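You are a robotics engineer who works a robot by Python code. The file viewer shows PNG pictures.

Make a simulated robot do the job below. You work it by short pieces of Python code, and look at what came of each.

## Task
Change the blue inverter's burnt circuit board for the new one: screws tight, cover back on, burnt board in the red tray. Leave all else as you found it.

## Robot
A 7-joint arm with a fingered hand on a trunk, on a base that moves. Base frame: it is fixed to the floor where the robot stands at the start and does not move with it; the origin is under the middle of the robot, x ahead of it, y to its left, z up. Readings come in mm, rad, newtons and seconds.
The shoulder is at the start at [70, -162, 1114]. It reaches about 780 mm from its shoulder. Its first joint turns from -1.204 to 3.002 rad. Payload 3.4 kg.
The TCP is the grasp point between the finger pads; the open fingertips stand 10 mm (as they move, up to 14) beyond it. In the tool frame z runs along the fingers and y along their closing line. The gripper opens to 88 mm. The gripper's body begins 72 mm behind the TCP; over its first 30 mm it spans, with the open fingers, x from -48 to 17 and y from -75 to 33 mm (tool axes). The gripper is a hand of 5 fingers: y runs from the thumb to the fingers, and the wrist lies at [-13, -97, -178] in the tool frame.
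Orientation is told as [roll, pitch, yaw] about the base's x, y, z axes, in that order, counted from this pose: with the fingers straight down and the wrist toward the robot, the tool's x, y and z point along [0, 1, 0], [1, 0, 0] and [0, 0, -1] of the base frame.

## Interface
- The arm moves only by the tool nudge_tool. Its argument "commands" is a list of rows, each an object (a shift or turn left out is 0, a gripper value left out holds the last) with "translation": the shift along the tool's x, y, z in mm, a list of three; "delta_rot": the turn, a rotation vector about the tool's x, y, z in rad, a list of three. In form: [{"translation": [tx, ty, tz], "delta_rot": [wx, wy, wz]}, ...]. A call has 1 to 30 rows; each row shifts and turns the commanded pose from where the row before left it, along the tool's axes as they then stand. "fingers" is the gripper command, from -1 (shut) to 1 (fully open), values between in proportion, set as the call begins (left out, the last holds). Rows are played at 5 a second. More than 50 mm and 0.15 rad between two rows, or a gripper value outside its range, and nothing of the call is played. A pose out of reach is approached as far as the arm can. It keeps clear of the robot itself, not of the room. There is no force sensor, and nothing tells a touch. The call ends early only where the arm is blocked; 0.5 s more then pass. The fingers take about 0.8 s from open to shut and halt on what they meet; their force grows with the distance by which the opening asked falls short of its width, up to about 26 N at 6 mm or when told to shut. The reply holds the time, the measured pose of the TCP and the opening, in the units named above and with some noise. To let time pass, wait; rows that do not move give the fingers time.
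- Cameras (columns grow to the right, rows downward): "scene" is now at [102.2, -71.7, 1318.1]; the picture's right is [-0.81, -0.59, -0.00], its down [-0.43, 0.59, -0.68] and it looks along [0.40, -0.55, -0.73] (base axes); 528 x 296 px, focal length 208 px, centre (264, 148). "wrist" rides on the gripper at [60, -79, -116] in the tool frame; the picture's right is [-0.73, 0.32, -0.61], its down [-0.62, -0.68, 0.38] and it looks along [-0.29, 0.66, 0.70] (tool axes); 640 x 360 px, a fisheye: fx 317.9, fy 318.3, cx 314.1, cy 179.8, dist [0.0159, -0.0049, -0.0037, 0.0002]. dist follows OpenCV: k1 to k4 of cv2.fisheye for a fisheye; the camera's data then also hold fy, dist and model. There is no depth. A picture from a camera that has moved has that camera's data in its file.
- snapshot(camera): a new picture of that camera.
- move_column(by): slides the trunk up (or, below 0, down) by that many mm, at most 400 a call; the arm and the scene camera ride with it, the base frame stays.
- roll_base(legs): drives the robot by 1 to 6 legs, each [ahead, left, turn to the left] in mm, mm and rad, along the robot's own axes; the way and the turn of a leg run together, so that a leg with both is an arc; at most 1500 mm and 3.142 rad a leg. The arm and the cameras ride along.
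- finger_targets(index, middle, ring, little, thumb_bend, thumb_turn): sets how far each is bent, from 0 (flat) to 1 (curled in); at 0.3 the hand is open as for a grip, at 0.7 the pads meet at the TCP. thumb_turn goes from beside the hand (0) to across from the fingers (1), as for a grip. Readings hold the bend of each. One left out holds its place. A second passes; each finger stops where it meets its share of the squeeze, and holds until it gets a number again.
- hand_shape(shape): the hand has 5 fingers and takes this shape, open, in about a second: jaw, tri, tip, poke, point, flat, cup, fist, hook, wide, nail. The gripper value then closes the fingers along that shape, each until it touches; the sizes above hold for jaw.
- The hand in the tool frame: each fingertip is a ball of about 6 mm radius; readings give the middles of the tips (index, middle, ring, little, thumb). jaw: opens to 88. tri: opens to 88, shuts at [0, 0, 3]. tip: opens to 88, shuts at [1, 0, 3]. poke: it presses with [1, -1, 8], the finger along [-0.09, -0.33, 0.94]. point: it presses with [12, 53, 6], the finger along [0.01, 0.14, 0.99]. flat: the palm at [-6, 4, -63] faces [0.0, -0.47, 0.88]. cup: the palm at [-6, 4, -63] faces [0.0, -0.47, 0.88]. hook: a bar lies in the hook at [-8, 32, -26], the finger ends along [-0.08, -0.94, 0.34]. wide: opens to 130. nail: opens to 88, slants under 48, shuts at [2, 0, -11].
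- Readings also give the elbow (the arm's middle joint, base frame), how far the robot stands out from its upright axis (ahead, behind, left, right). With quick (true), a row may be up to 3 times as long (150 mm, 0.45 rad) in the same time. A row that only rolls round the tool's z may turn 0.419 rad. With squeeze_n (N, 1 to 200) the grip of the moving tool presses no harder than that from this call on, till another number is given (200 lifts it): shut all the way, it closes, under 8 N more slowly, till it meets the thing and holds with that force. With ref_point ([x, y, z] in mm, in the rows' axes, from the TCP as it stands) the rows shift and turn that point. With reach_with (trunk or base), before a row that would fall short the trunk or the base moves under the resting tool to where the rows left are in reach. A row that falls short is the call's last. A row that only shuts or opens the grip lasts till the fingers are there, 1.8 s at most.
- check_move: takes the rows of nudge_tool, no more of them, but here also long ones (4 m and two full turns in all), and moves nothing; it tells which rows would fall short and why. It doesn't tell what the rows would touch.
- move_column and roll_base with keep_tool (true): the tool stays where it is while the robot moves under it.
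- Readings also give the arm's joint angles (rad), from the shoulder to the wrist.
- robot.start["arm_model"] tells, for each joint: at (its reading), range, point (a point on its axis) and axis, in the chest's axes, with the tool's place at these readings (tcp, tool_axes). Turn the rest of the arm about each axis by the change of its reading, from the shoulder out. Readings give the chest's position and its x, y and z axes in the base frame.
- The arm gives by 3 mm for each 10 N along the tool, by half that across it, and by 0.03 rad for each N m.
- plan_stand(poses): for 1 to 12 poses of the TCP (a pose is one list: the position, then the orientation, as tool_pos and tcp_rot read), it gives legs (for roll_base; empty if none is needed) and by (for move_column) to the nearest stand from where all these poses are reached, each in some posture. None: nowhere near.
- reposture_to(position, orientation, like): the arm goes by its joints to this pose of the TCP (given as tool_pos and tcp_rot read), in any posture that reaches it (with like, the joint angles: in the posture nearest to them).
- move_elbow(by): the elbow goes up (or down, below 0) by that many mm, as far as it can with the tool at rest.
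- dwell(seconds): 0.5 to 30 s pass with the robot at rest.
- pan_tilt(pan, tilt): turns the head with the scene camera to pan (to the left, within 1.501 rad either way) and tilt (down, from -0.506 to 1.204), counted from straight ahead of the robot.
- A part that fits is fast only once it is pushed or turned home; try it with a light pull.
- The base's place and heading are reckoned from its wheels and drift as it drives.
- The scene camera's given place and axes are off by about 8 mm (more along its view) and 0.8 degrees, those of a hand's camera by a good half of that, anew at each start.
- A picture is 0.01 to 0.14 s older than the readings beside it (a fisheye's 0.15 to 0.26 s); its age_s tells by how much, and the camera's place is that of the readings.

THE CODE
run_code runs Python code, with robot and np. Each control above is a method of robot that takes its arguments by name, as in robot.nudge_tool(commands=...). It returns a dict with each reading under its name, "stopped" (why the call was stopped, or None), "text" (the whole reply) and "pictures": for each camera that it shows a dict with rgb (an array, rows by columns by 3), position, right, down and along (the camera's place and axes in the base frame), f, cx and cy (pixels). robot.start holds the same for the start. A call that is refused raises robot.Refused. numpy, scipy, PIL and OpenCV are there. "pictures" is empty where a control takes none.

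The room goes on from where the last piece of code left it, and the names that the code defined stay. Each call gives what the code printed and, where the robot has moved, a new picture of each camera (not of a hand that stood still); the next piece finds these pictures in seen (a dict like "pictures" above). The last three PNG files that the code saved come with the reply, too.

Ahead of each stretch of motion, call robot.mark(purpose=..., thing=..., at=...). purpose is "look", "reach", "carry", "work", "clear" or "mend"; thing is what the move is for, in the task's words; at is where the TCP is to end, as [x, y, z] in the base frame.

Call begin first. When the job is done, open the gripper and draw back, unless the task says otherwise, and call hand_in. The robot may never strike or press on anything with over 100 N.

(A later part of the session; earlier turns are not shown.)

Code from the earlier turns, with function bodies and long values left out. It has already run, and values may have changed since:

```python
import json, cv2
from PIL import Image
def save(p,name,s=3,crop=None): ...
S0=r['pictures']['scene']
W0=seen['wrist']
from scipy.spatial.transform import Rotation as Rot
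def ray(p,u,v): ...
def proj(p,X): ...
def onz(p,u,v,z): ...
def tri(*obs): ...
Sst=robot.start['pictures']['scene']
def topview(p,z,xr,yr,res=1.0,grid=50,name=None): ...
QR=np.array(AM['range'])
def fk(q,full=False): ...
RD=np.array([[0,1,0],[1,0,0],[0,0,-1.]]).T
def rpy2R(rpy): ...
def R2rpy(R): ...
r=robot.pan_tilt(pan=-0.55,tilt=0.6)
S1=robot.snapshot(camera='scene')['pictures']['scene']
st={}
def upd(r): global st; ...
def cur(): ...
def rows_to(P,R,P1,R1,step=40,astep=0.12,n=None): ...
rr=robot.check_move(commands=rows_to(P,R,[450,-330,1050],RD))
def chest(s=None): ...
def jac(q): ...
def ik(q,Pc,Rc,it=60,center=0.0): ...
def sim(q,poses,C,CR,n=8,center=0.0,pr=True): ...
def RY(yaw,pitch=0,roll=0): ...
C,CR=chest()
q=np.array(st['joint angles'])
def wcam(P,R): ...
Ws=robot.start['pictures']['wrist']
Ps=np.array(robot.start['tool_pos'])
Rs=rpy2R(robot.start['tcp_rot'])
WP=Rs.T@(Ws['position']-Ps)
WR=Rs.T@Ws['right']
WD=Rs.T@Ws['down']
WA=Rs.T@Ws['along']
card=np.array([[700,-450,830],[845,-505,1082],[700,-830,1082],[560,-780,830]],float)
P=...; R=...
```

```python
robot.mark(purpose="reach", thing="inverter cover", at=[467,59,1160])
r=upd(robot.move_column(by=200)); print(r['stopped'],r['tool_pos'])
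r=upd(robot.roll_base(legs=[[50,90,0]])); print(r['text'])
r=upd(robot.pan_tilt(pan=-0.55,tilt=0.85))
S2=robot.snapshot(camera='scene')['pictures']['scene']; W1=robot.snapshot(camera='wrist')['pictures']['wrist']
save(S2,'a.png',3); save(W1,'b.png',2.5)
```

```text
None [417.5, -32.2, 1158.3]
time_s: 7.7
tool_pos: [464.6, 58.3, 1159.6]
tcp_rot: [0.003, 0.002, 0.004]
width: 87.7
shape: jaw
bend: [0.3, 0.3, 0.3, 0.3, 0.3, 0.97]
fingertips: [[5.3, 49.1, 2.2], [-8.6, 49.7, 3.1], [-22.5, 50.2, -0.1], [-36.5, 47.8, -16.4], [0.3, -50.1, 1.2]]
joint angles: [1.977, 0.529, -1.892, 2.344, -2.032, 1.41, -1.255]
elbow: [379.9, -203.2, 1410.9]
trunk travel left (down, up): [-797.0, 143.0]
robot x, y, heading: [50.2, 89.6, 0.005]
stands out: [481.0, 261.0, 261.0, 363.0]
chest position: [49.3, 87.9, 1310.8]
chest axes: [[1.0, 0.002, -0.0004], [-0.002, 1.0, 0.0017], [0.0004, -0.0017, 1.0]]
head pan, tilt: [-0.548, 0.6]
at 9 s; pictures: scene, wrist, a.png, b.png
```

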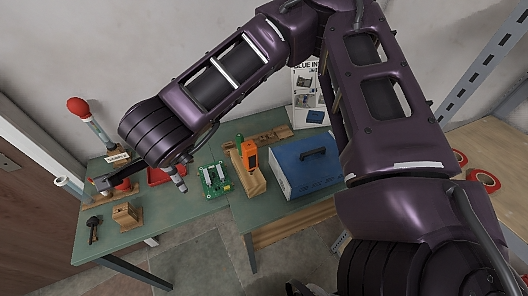

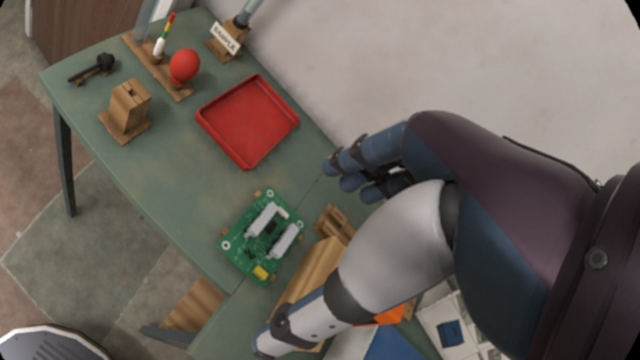

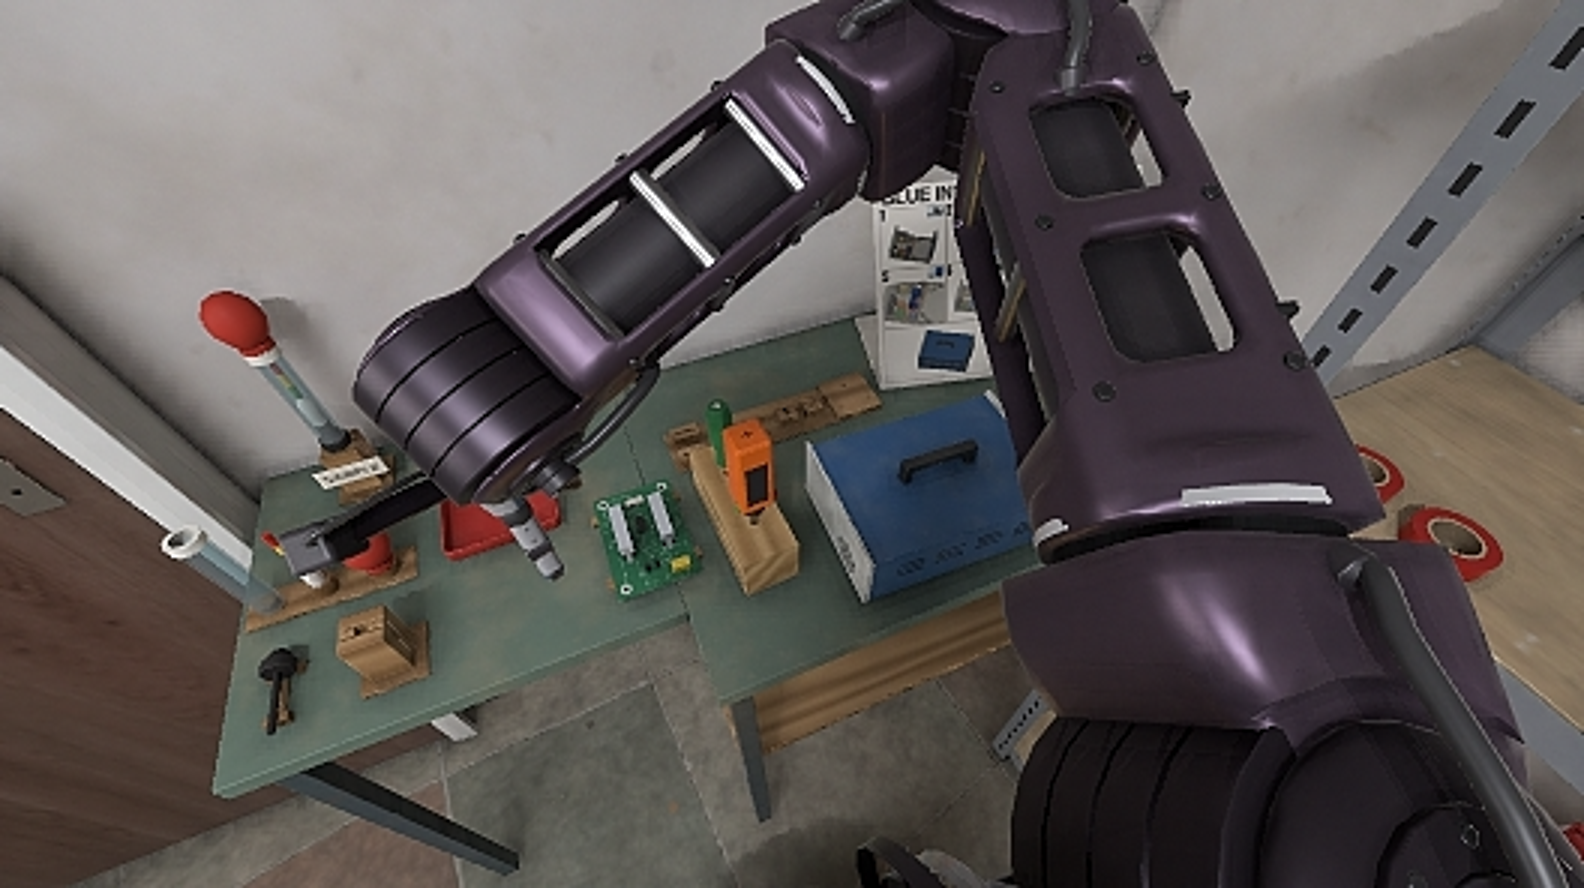

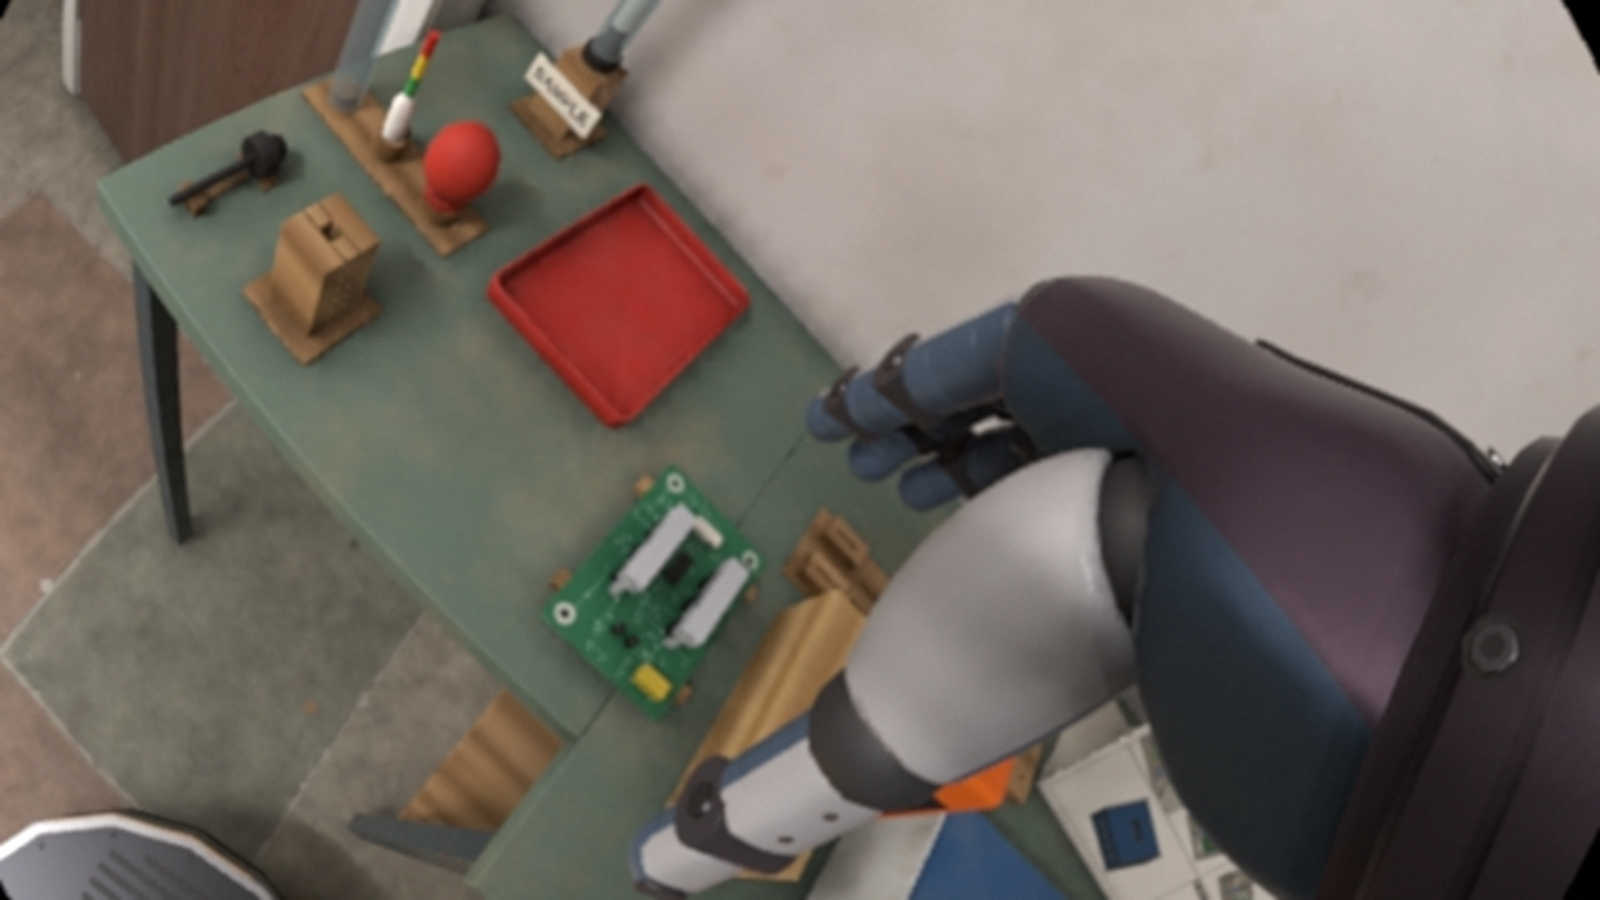

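```python
LOG=[]
def pics(r):
    for c,p in r.get('pictures',{}).items(): LOG.append((c,p,r['tool_pos'],r['tcp_rot']))
CMD=None
def brief(r):
    print('stop',r['stopped'],'t',r['time_s'],'pos',r['tool_pos'],'rot',r['tcp_rot'],'w',r['width'],'q',r['joint angles'],'elb',r['elbow'])
def go(poses,step=40,astep=0.12,fingers=None,frm=None,**kw):
    """poses: list of (P,R); rows from the last commanded pose"""
    global CMD
    P,R=frm if frm is not None else (CMD if CMD is not None else cur())
    rows=[]
    for ps in poses:
        P1,R1=np.array(ps[0],float),ps[1]
        s=ps[2] if len(ps)>2 else step
        rows+=rows_to(P,R,P1,R1,s,astep); P,R=P1,R1
    assert len(rows)<=30,len(rows)
    if fingers is not None: kw['fingers']=fingers
    r=upd(robot.nudge_tool(commands=rows,**kw)); CMD=(P,R); brief(r); 
    if r['stopped']: print(r['text']); CMD=None
    return r
def snap(c='wrist'):
    p=robot.snapshot(camera=c)['pictures'][c]; p=dict(p); p['tcp']=cur(); return p
C,CR=chest(); q=np.array(st['joint angles'])
sim(q,[([500,-200,1130],RY(-0.35,-0.1)),([500,-365,1080],RY(-0.75,-0.4)),([500,-365,935],RY(-0.15))],C,CR,center=0.1)
robot.mark(purpose="reach", thing="inverter cover", at=[500,-200,1130])
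r=go([([500,-200,1130],RY(-0.35,-0.1))])
print(r['text'])
W2=snap(); save(W2,'a.png',2.5)
```

```text
[ 500 -200 1130] q [ 1.81  1.35 -1.89  2.3  -2.33  1.31 -1.71] elbow [ 213. -367. 1324.] 0.0 0.0
[ 500 -365 1080] q [ 1.92  1.52 -2.29  2.08 -2.84  1.2  -1.39] elbow [ 160. -379. 1305.] 4.3 0.026
[ 500 -365  935] q [ 0.8   1.39 -1.38  1.53 -2.16  0.42 -2.46] elbow [ 183. -370. 1257.] 0.0 0.0
stop None t 11.4 pos [498.0, -200.0, 1128.7] rot [0.003, -0.1, -0.35] w 87.7 q [2.138, 1.304, -2.26, 2.313, -2.321, 1.25, -1.623] elb [216.1, -362.7, 1348.4]
time_s: 11.4
tool_pos: [498.0, -200.0, 1128.7]
tcp_rot: [0.003, -0.1, -0.35]
width: 87.7
shape: jaw
bend: [0.3, 0.3, 0.3, 0.3, 0.3, 0.97]
fingertips: [[5.3, 49.1, 2.2], [-8.6, 49.7, 3.1], [-22.5, 50.2, -0.1], [-36.5, 47.8, -16.4], [0.3, -50.1, 1.2]]
joint angles: [2.138, 1.304, -2.26, 2.313, -2.321, 1.25, -1.623]
elbow: [216.1, -362.7, 1348.4]
joints allow a turn about the tool's z of: [0.524, -0.873]
trunk travel left (down, up): [-797.0, 143.0]
robot x, y, heading: [50.3, 89.6, 0.005]
stands out: [506.0, 261.0, 261.0, 526.0]
chest position: [49.7, 86.4, 1309.4]
chest axes: [[1.0, 0.0019, -0.0003], [-0.0019, 1.0, 0.0021], [0.0003, -0.0021, 1.0]]
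head pan, tilt: [-0.548, 0.848]
at 11 s; pictures: scene, wrist, a.png
```

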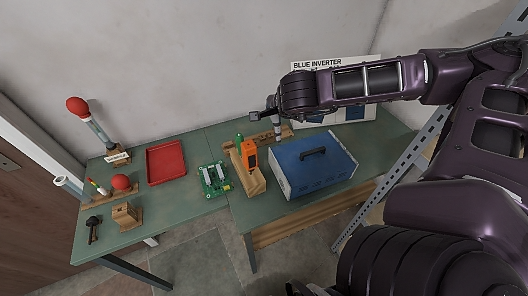

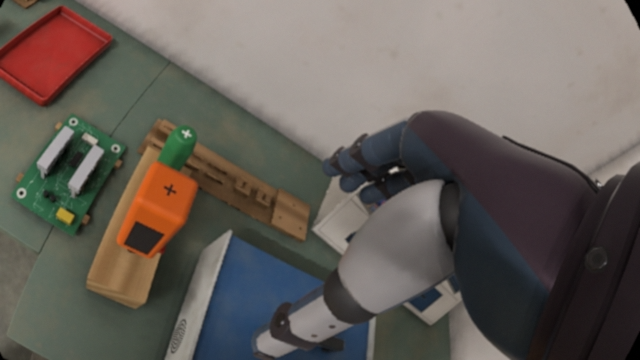

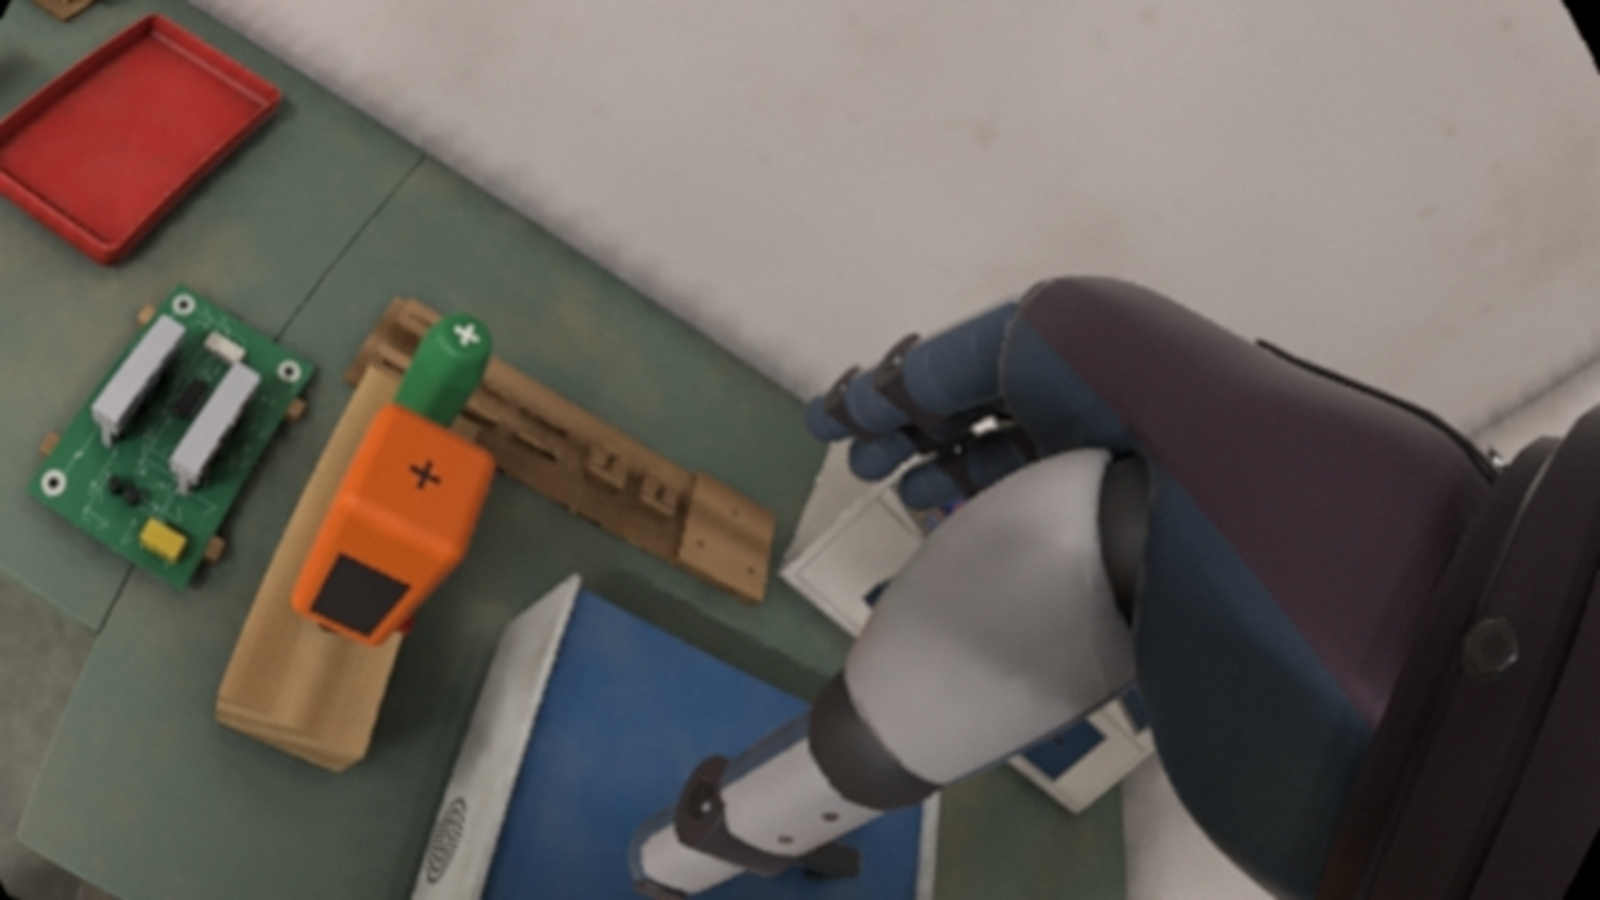

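```python
S3=snap('scene'); save(S3,'a.png',6,(190,40,440,230))
print(tri((S3,290.5,61.5),(S0,1255/3,164/3),(S1,804/3,247/3)))
print('bl',tri((S2,880/3,389/3),(W2,783/2.5,572/2.5),(W1,1040/2.5,785/2.5)))
print('br',tri((S3,376,119.5),(W2,1078/2.5,812/2.5)))
print('benchcorner',tri((S2,722/3,703/3),(W2,18/2.5,840/2.5)), tri((W0,465/2.5,688/2.5),(W2,18/2.5,840/2.5)))
print('hole',tri((W0,633/2.5,306/2.5),(W1,565/2.5,613/2.5),(W2,53/2.5,483/2.5)))
print('hole',tri((W0,769/2.5,201/2.5),(W1,675/2.5,484/2.5),(W2,183/2.5,304/2.5)))
print('hole',tri((W1,750/2.5,560/2.5),(W2,289/2.5,371/2.5)))
print('orange +',tri((S2,745/3,433/3),(W2,425/2.5,475/2.5)))
print('green +',tri((S2,718/3,404/3),(W2,467/2.5,334/2.5),(W0,1216/2.5,303/2.5)))
```

```text
(array([ 875.608, -524.193, 1070.969]), [2.4, 2.3, 0.8])
bl (array([ 694.67 , -436.946,  838.126]), [8.5, 4.0, 7.0])
br (array([ 547.32 , -823.922,  830.983]), [7.9, 7.9])
benchcorner (array([415.995, -16.323, 808.667]), [2.5, 2.5]) (array([413.273, -16.431, 797.31 ]), [1.0, 1.0])
hole (array([587.351,  17.681, 816.056]), [1.8, 0.3, 1.5])
hole (array([721.672,  -3.015, 815.375]), [2.0, 0.7, 2.3])
hole (array([709.417, -81.669, 816.424]), [0.7, 0.7])
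orange + (array([ 548.363, -138.454, 1052.369]), [7.9, 7.9])
green + (array([ 646.2  , -152.79 ,  997.049]), [9.7, 5.0, 5.8])
at 11 s; pictures: a.png
```

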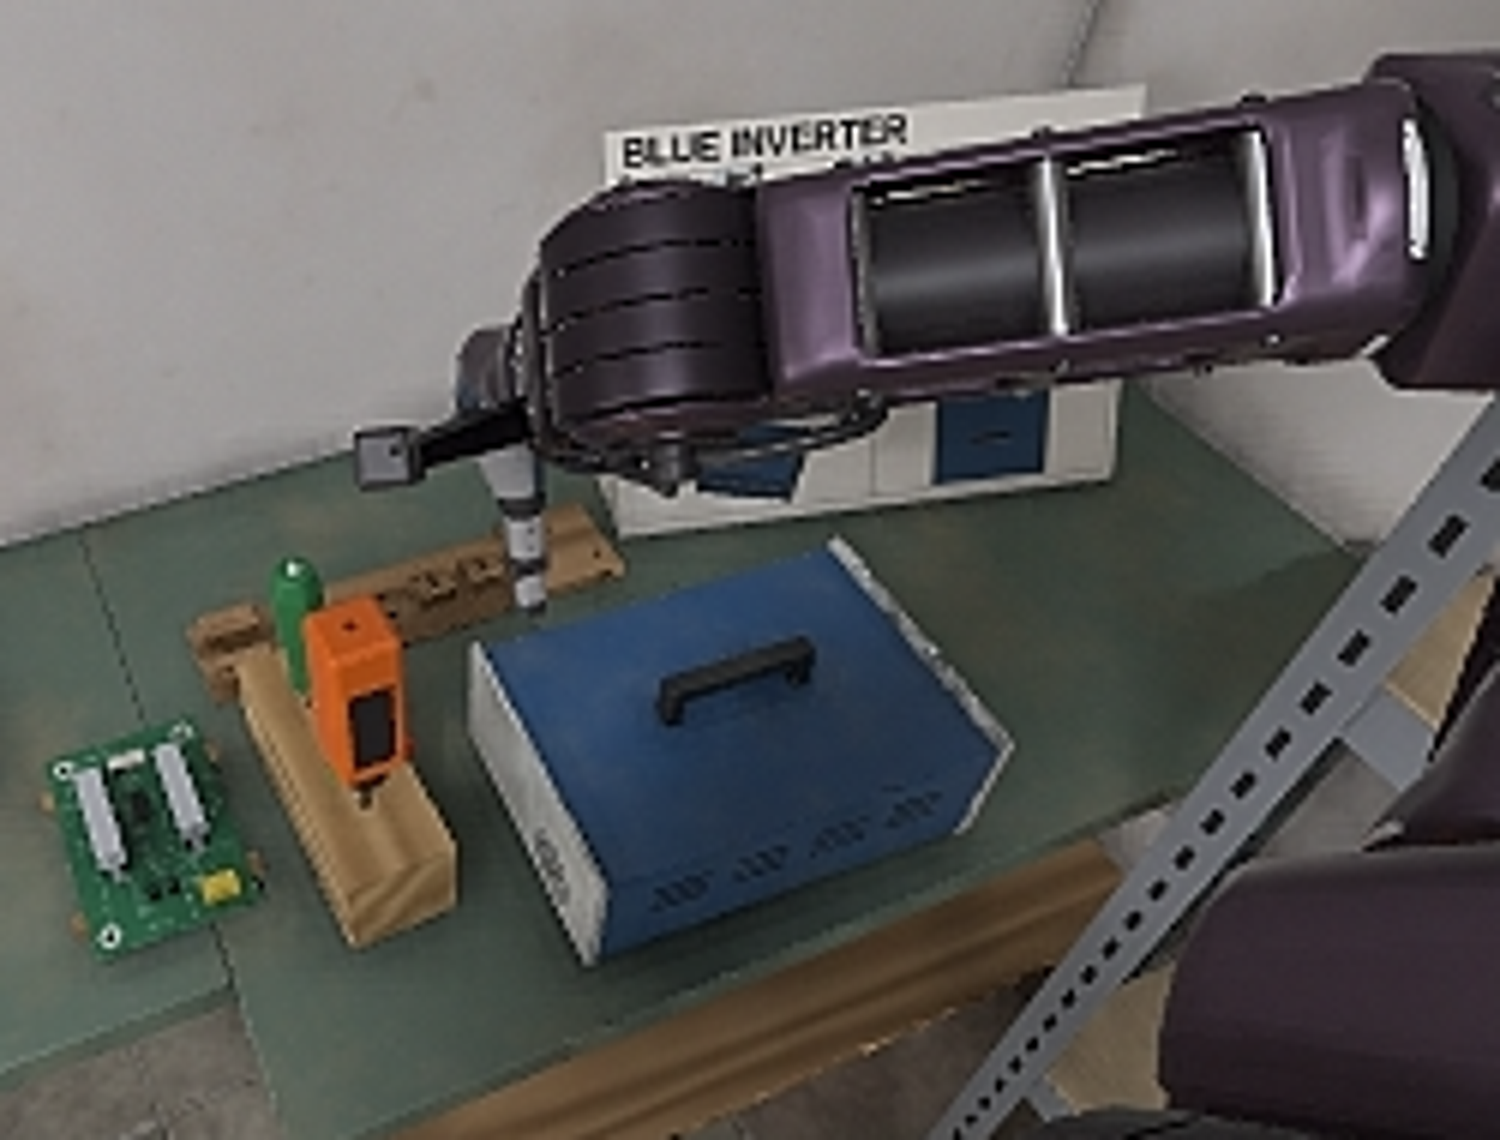

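```python
HM=np.zeros((360,640),np.uint8)
cv2.fillPoly(HM,[np.array([[318,165],[355,130],[420,105],[500,130],[640,160],[640,360],[250,360],[250,330],[330,270],[345,235],[360,205],[335,195]])],1)
DT=cv2.distanceTransform(1-np.pad(HM,1,constant_values=1),cv2.DIST_L2,3)[1:-1,1:-1]
def vis(cam,X):
    uv=proj(cam,X); u=np.round(uv[...,0]).astype(int); v=np.round(uv[...,1]).astype(int)
    ok=(u>=0)&(u<640)&(v>=0)&(v<360)
    return np.where(ok,DT[np.clip(v,0,359),np.clip(u,0,639)],0)
BL=np.array([712,-455,805.]);BR=np.array([562,-860,805.]);TL=np.array([875,-524,1070.])
G=np.array([BL+(BR-BL)*a+(TL-BL)*b for a in np.linspace(0,1,7) for b in np.linspace(0,1,5)])
POST=np.array([270,-505.])
def segd(a,b,p):
    t=np.clip((p-a)@(b-a)/((b-a)@(b-a)+1e-9),0,1); return np.linalg.norm(a+t*(b-a)-p)
def postclear(q,C,CR):
    p,R,pts,_=fk(q,True); W=(CR@pts.T).T+C; p=CR@p+C
    return min(segd(W[1,:2],W[3,:2],POST),segd(W[3,:2],W[5,:2],POST),segd(W[5,:2],p[:2],POST))
C,CR=chest(); q=np.array(st['joint angles'])
rng=np.random.default_rng(0); res=[]
for i in range(6000):
    P=np.array([rng.uniform(480,620),rng.uniform(-560,-350),rng.uniform(980,1130)])
    e=[rng.uniform(-0.5,0.5),rng.uniform(-0.7,0.2),rng.uniform(-1.5,-0.5)]
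    R=rpy2R(e); cam=wcam(P,R); v=vis(cam,G)
    if (v>2).mean()<0.97: continue
    d=np.linalg.norm(G-cam['position'],axis=1)
    res.append((d.mean(),P,e))
res.sort(key=lambda x:x[0]); print(len(res))
for d,P,e in res[:25]:
    qq=sim(q,[(P,rpy2R(e))],C,CR,pr=False); p,R=fk(qq)
    print(round(d),P.round(),np.round(e,2),qq.round(2),round(np.linalg.norm(CR@p+C-P),1),round(postclear(qq,C,CR)))
```

```text
258
410 [ 544. -530.  999.] [ 0.47 -0.6  -1.42] [ 2.    1.47 -2.47  1.55 -2.83  0.95 -0.92] 88.6 119
420 [ 531. -530. 1002.] [ 0.47 -0.64 -1.38] [ 1.77  1.48 -2.2   1.54 -2.85  0.95 -0.99] 85.3 119
420 [ 607. -535. 1097.] [ 0.35 -0.24 -1.49] [ 1.75  1.07 -2.27  0.98 -2.25  0.85 -1.16] 0.0 169
421 [ 617. -497. 1082.] [-0.04 -0.57 -1.3 ] [ 1.63  0.88 -2.3   0.99 -2.5   1.18 -1.16] 0.0 217
435 [ 610. -460. 1033.] [ 0.2  -0.55 -1.45] [ 1.53  0.89 -2.27  1.15 -2.61  1.25 -0.78] 0.0 213
438 [ 587. -496. 1074.] [ 0.03 -0.5  -1.17] [ 1.74  1.1  -2.34  1.31 -2.66  1.08 -1.09] 0.0 165
438 [ 524. -542. 1064.] [ 0.41 -0.15 -1.34] [ 1.96  1.43 -2.42  1.32 -2.41  0.67 -1.18] 0.0 99
438 [ 547. -517. 1057.] [ 0.16 -0.54 -1.15] [ 1.95  1.44 -2.37  1.56 -2.81  0.97 -1.19] 41.5 126
441 [ 548. -510. 1053.] [ 0.3  -0.5  -1.29] [ 1.92  1.43 -2.37  1.58 -2.82  1.01 -1.  ] 39.2 129
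442 [ 563. -539. 1110.] [ 0.2  -0.29 -1.27] [ 1.93  1.26 -2.33  1.23 -2.38  0.88 -1.37] 0.0 131
443 [ 593. -500. 1095.] [ 0.15 -0.3  -1.33] [ 1.82  1.1  -2.29  1.19 -2.34  1.02 -1.25] 0.0 165
447 [ 592. -500. 1105.] [-0.13 -0.6  -0.98] [ 1.8   1.13 -2.35  1.36 -2.78  1.11 -1.23] 0.0 161
448 [ 585. -477. 1064.] [ 0.2  -0.37 -1.33] [ 1.75  1.12 -2.31  1.35 -2.55  1.08 -0.99] 0.0 162
449 [ 517. -541. 1077.] [ 0.34 -0.29 -1.3 ] [ 2.    1.47 -2.42  1.43 -2.61  0.79 -1.14] 0.0 104
450 [ 598. -473. 1076.] [ 0.18 -0.32 -1.35] [ 1.77  1.07 -2.29  1.27 -2.42  1.08 -1.08] 0.0 171
452 [ 506. -507. 1009.] [ 0.45 -0.51 -1.34] [-0.93  1.94  0.05  1.57 -2.78  0.88 -0.45] 30.9 137
452 [ 550. -472. 1008.] [ 0.5  -0.68 -1.44] [ 1.86  1.43 -2.16  1.67 -2.7   1.18 -1.07] 111.1 138
454 [ 554. -526. 1104.] [ 0.18 -0.3  -1.15] [ 1.97  1.34 -2.35  1.34 -2.44  0.84 -1.43] 0.0 123
455 [ 620. -466. 1109.] [-0.06 -0.66 -1.29] [ 1.72  0.85 -2.39  1.15 -2.54  1.35 -1.07] 0.0 224
456 [ 608. -453. 1066.] [ 0.1  -0.51 -1.34] [ 1.66  0.95 -2.29  1.26 -2.57  1.27 -0.96] 0.0 198
457 [ 526. -529. 1084.] [ 0.32 -0.34 -1.22] [ 1.99  1.47 -2.41  1.47 -2.7   0.8  -1.14] 0.0 110
458 [ 589. -443. 1036.] [-0.11 -0.69 -1.11] [ 1.56  0.93 -2.35  1.35 -2.79  1.39 -0.91] 0.0 202
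459 [ 516. -528. 1070.] [ 0.36 -0.44 -1.2 ] [ 2.08  1.49 -2.56  1.51 -2.85  0.77 -1.  ] 7.1 109
460 [ 546. -532. 1124.] [ 0.31 -0.22 -1.45] [ 2.    1.33 -2.31  1.33 -2.35  1.02 -1.25] 0.0 126
460 [ 555. -513. 1101.] [ 0.39 -0.17 -1.32] [ 1.98  1.37 -2.33  1.37 -2.37  0.83 -1.24] 0.0 120
at 11 s; pictures: none, as the robot has not moved
```

```python
robot.mark(purpose="look", thing="instruction sheet", at=[592,-490,1080])
r=go([([592,-490,1080],rpy2R([0.08,-0.45,-1.22]))])
W3=snap(); save(W3,'a.png',2.5)
def planeview(p,O,U,V,w,h,res=0.4,name=None):
    a,b=np.meshgrid(np.arange(0,w,res),np.arange(0,h,res))
    X=O+a[...,None]*U+b[...,None]*V
    uv=proj(p,X).astype(np.float32)
    im=cv2.remap(p['rgb'],uv[...,0],uv[...,1],cv2.INTER_LANCZOS4)
    if name: Image.fromarray(im).save(name)
    return im
U=(BR-BL)/np.linalg.norm(BR-BL); V=(BL-TL); V-=U*(V@U); V/=np.linalg.norm(V)
planeview(W3,TL-40*U-30*V,U,V,540,390,0.35,'b.png');
```

```text
stop None t 14.2 pos [590.3, -487.1, 1081.9] rot [0.078, -0.449, -1.219] w 87.7 q [1.714, 1.131, -2.213, 1.319, -2.618, 1.112, -1.162] elb [272.6, -338.8, 1313.5]
at 14 s; pictures: scene, wrist, a.png, b.png
```

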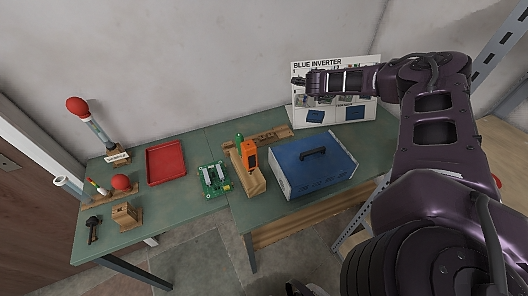

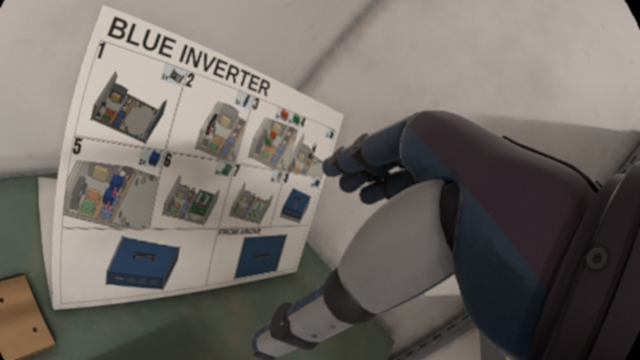

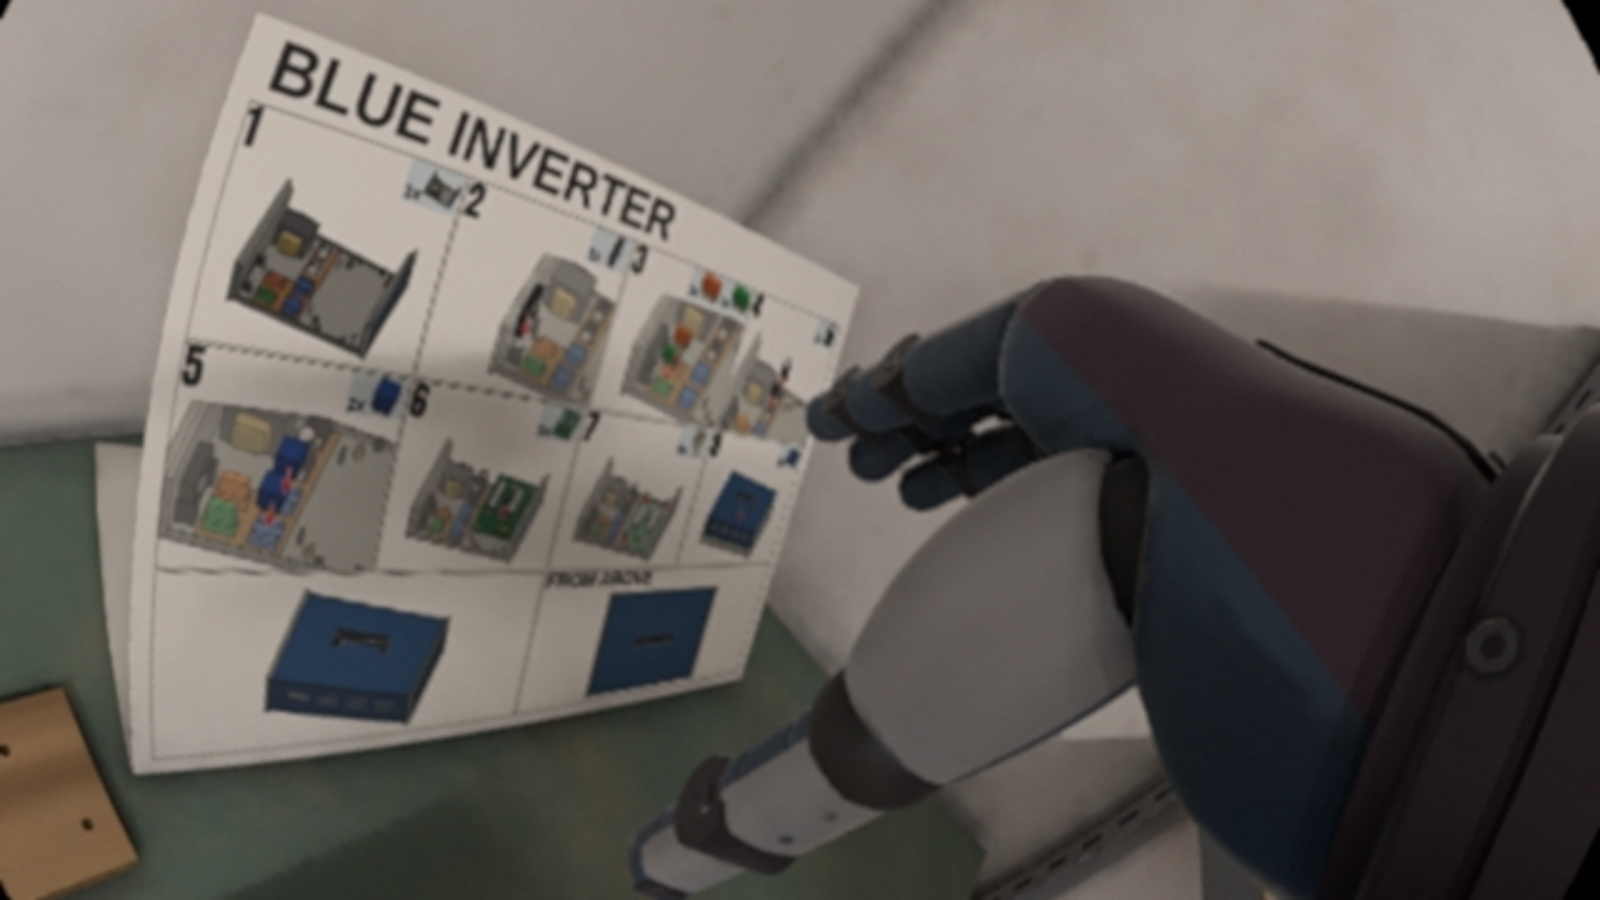

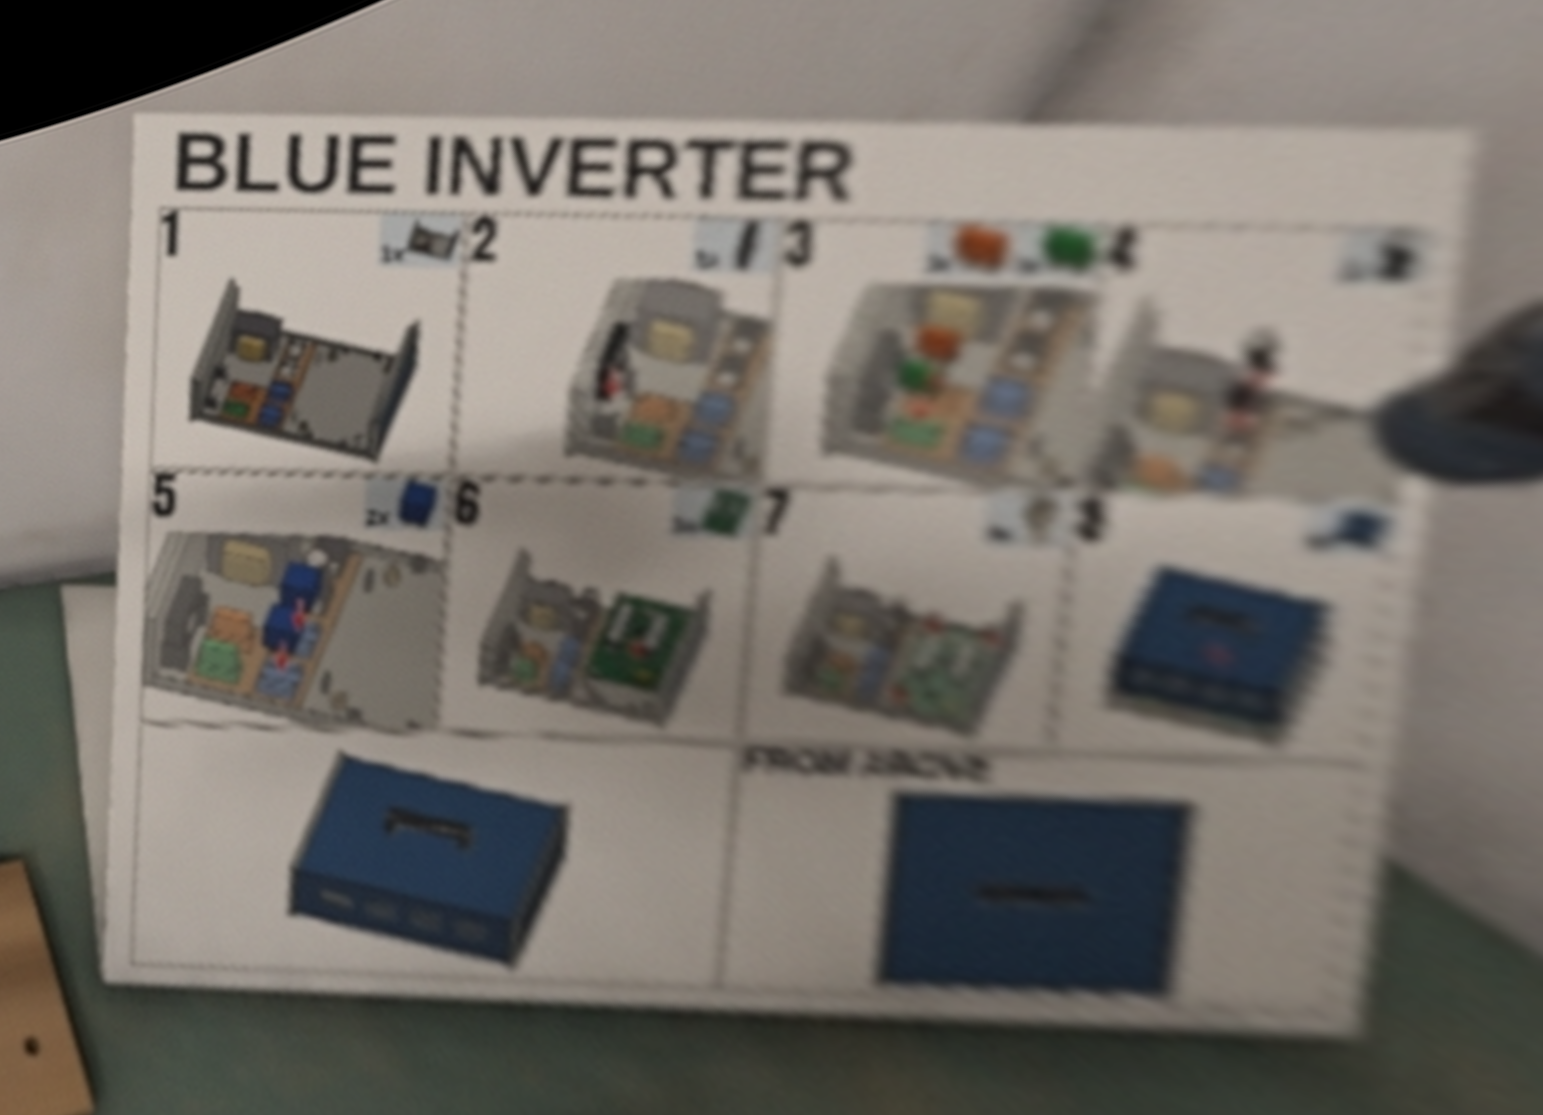

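```python
S4=snap('scene')
topview(S3,803,(200,1050),(-1050,500),1.0,100,'a.png')
topview(W2,803,(350,1000),(-800,250),0.7,50,'b.png')
topview(W3,803,(200,900),(-1100,-300),0.7,50,'c.png')
```

```text
at 14 s; pictures: a.png, b.png, c.png
```

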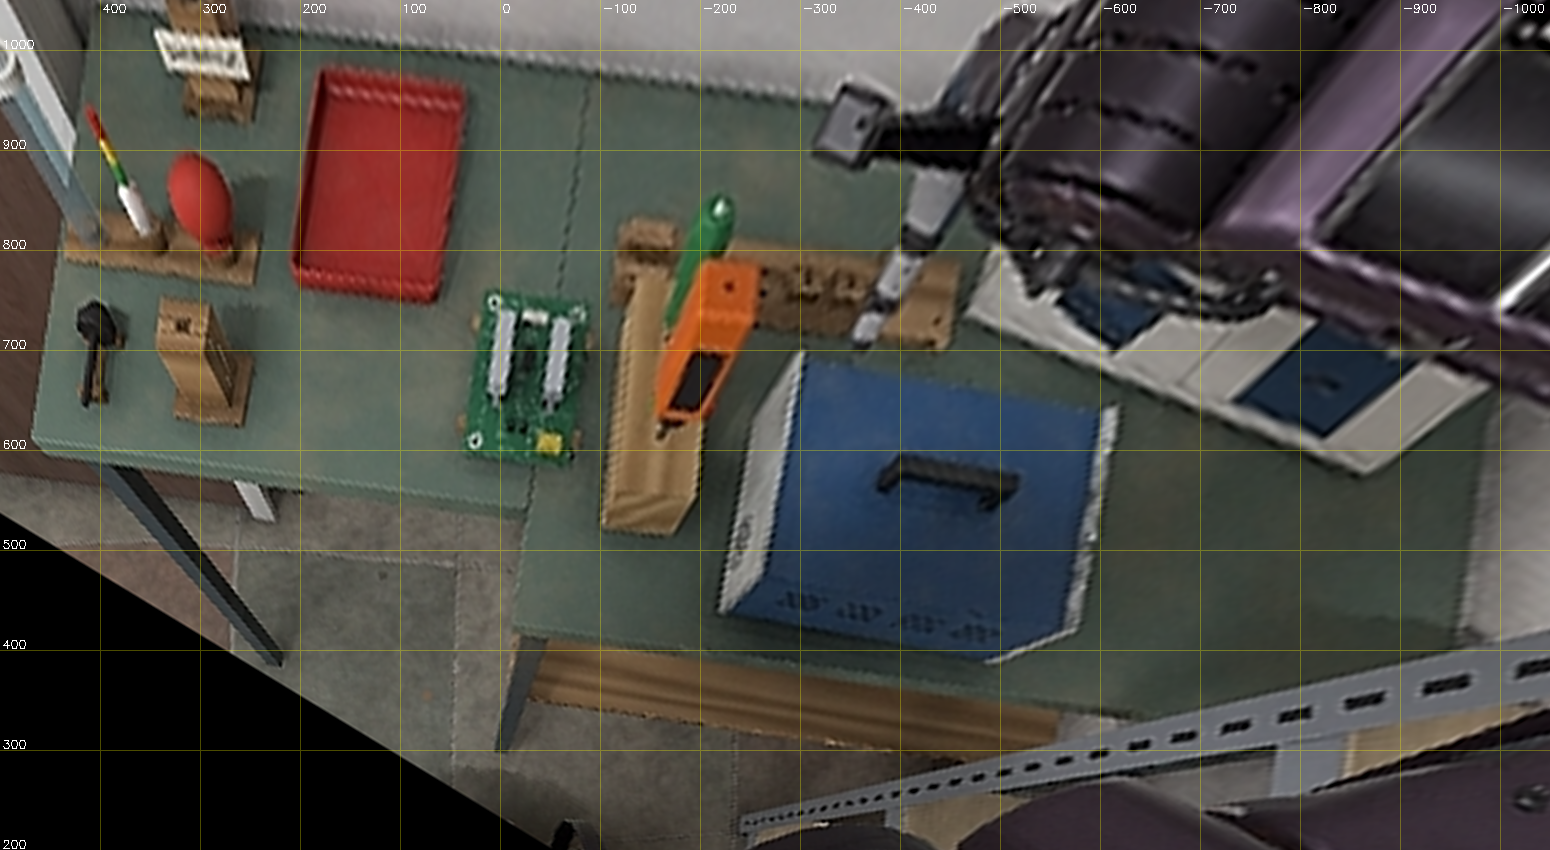

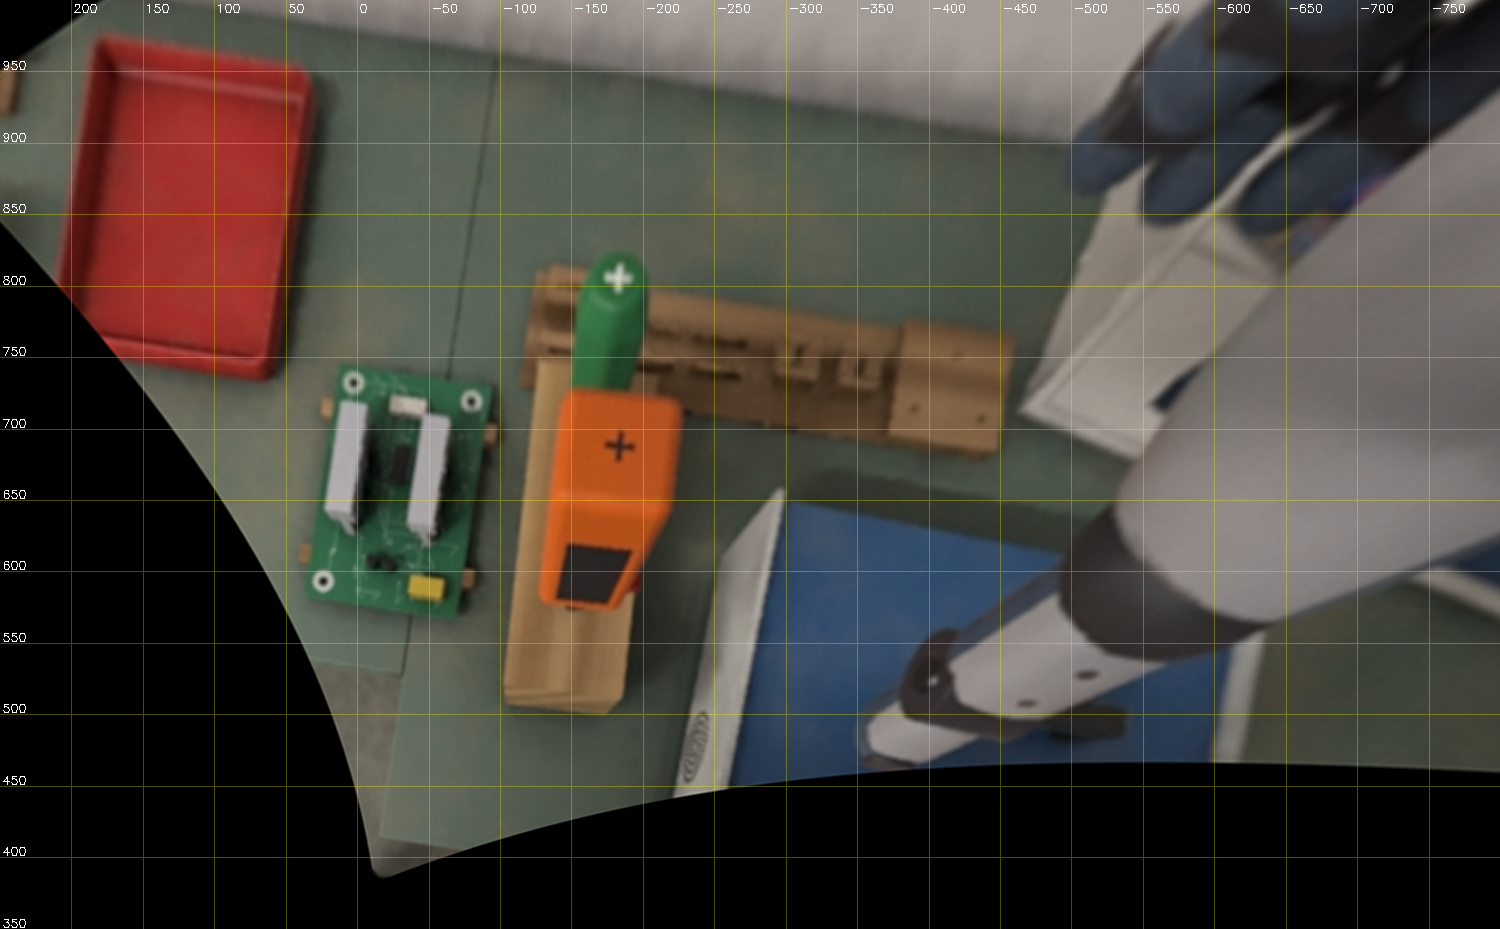

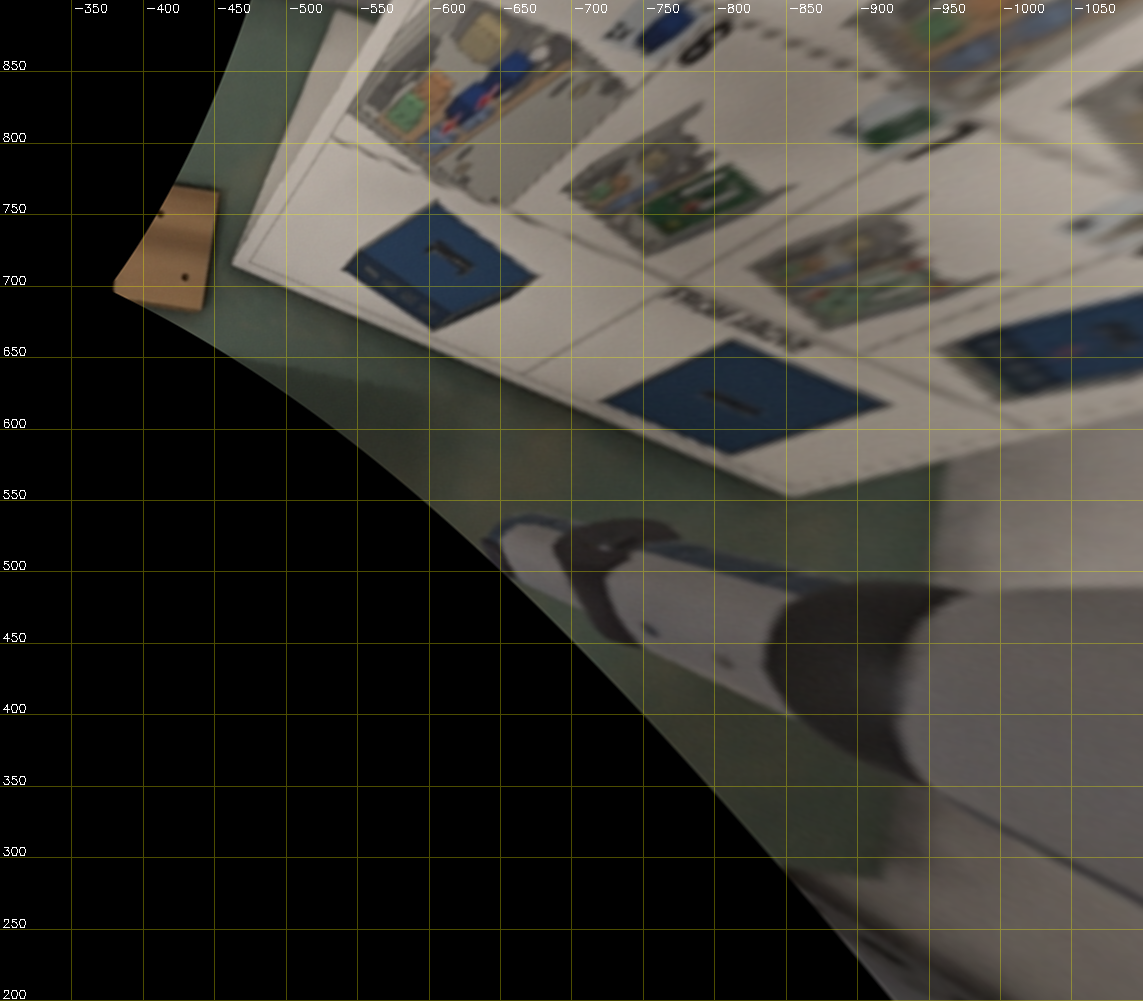

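```python
for W in (W2,W3):
    P,R=W['tcp']; print(R.T@(W['position']-P),R.T@W['right'],R.T@W['down'],R.T@W['along'])
def draw(p,pts=(),s=3,crop=None,name='a.png',lines=(),rad=4):
    im=p['rgb'] if crop is None else p['rgb'][crop[1]:crop[3],crop[0]:crop[2]]
    im=cv2.resize(np.ascontiguousarray(im),None,fx=s,fy=s,interpolation=cv2.INTER_CUBIC)
    o=np.array(crop[:2] if crop else (0,0))
    f=lambda X:((proj(p,X)+0.5-o)*s-0.5)
    for X in pts:
        u=f(X); cv2.circle(im,(int(round(u[0])),int(round(u[1]))),rad,(255,255,0),1,cv2.LINE_AA)
    for L in lines:
        L=np.array(L,float); D=np.concatenate([np.linspace(L[i],L[i+1],12) for i in range(len(L)-1)])
        cv2.polylines(im,[np.round(f(D)*8).astype(np.int32)],False,(0,255,255),1,cv2.LINE_AA,3)
    if crop is not None:
        stp=10 if s>=6 else 20
        for u in range(-(-crop[0]//stp)*stp,crop[2],stp):
            x=int((u+0.5-o[0])*s); cv2.line(im,(x,0),(x,8),(255,255,255),1); cv2.putText(im,str(u),(x-10,20),0,0.38,(255,255,255),1)
        for v in range(-(-crop[1]//stp)*stp,crop[3],stp):
            y=int((v+0.5-o[1])*s); cv2.line(im,(0,y),(8,y),(255,255,255),1); cv2.putText(im,str(v),(10,y+4),0,0.38,(255,255,255),1)
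    if name: Image.fromarray(im).save(name)
    return im
def ball(p,c,r=6):
    d=c-p['position']; d/=np.linalg.norm(d); a=np.cross(d,[0,0,1.]);a/=np.linalg.norm(a);b=np.cross(d,a)
    return [c+r*(np.cos(t)*a+np.sin(t)*b) for t in np.linspace(0,2*np.pi,17)]
P,R=W3['tcp']; tips=[P+R@np.array(t) for t in st['fingertips']]
draw(W3,tips,5,(230,130,430,360),'a.png',[ball(W3,t) for t in tips])
Wn=dict(W3); Wn['position']=P+R@np.array([60,-79,-116.])
draw(Wn,tips,5,(230,130,430,360),'b.png',[ball(Wn,t) for t in tips])
```

```text
[  59.636  -78.249 -117.019] [-0.728  0.321 -0.606] [-0.621 -0.684  0.384] [-0.291  0.656  0.697]
[  59.964  -78.79  -114.559] [-0.726  0.324 -0.607] [-0.624 -0.681  0.383] [-0.289  0.657  0.697]
at 14 s; pictures: a.png, b.png
```

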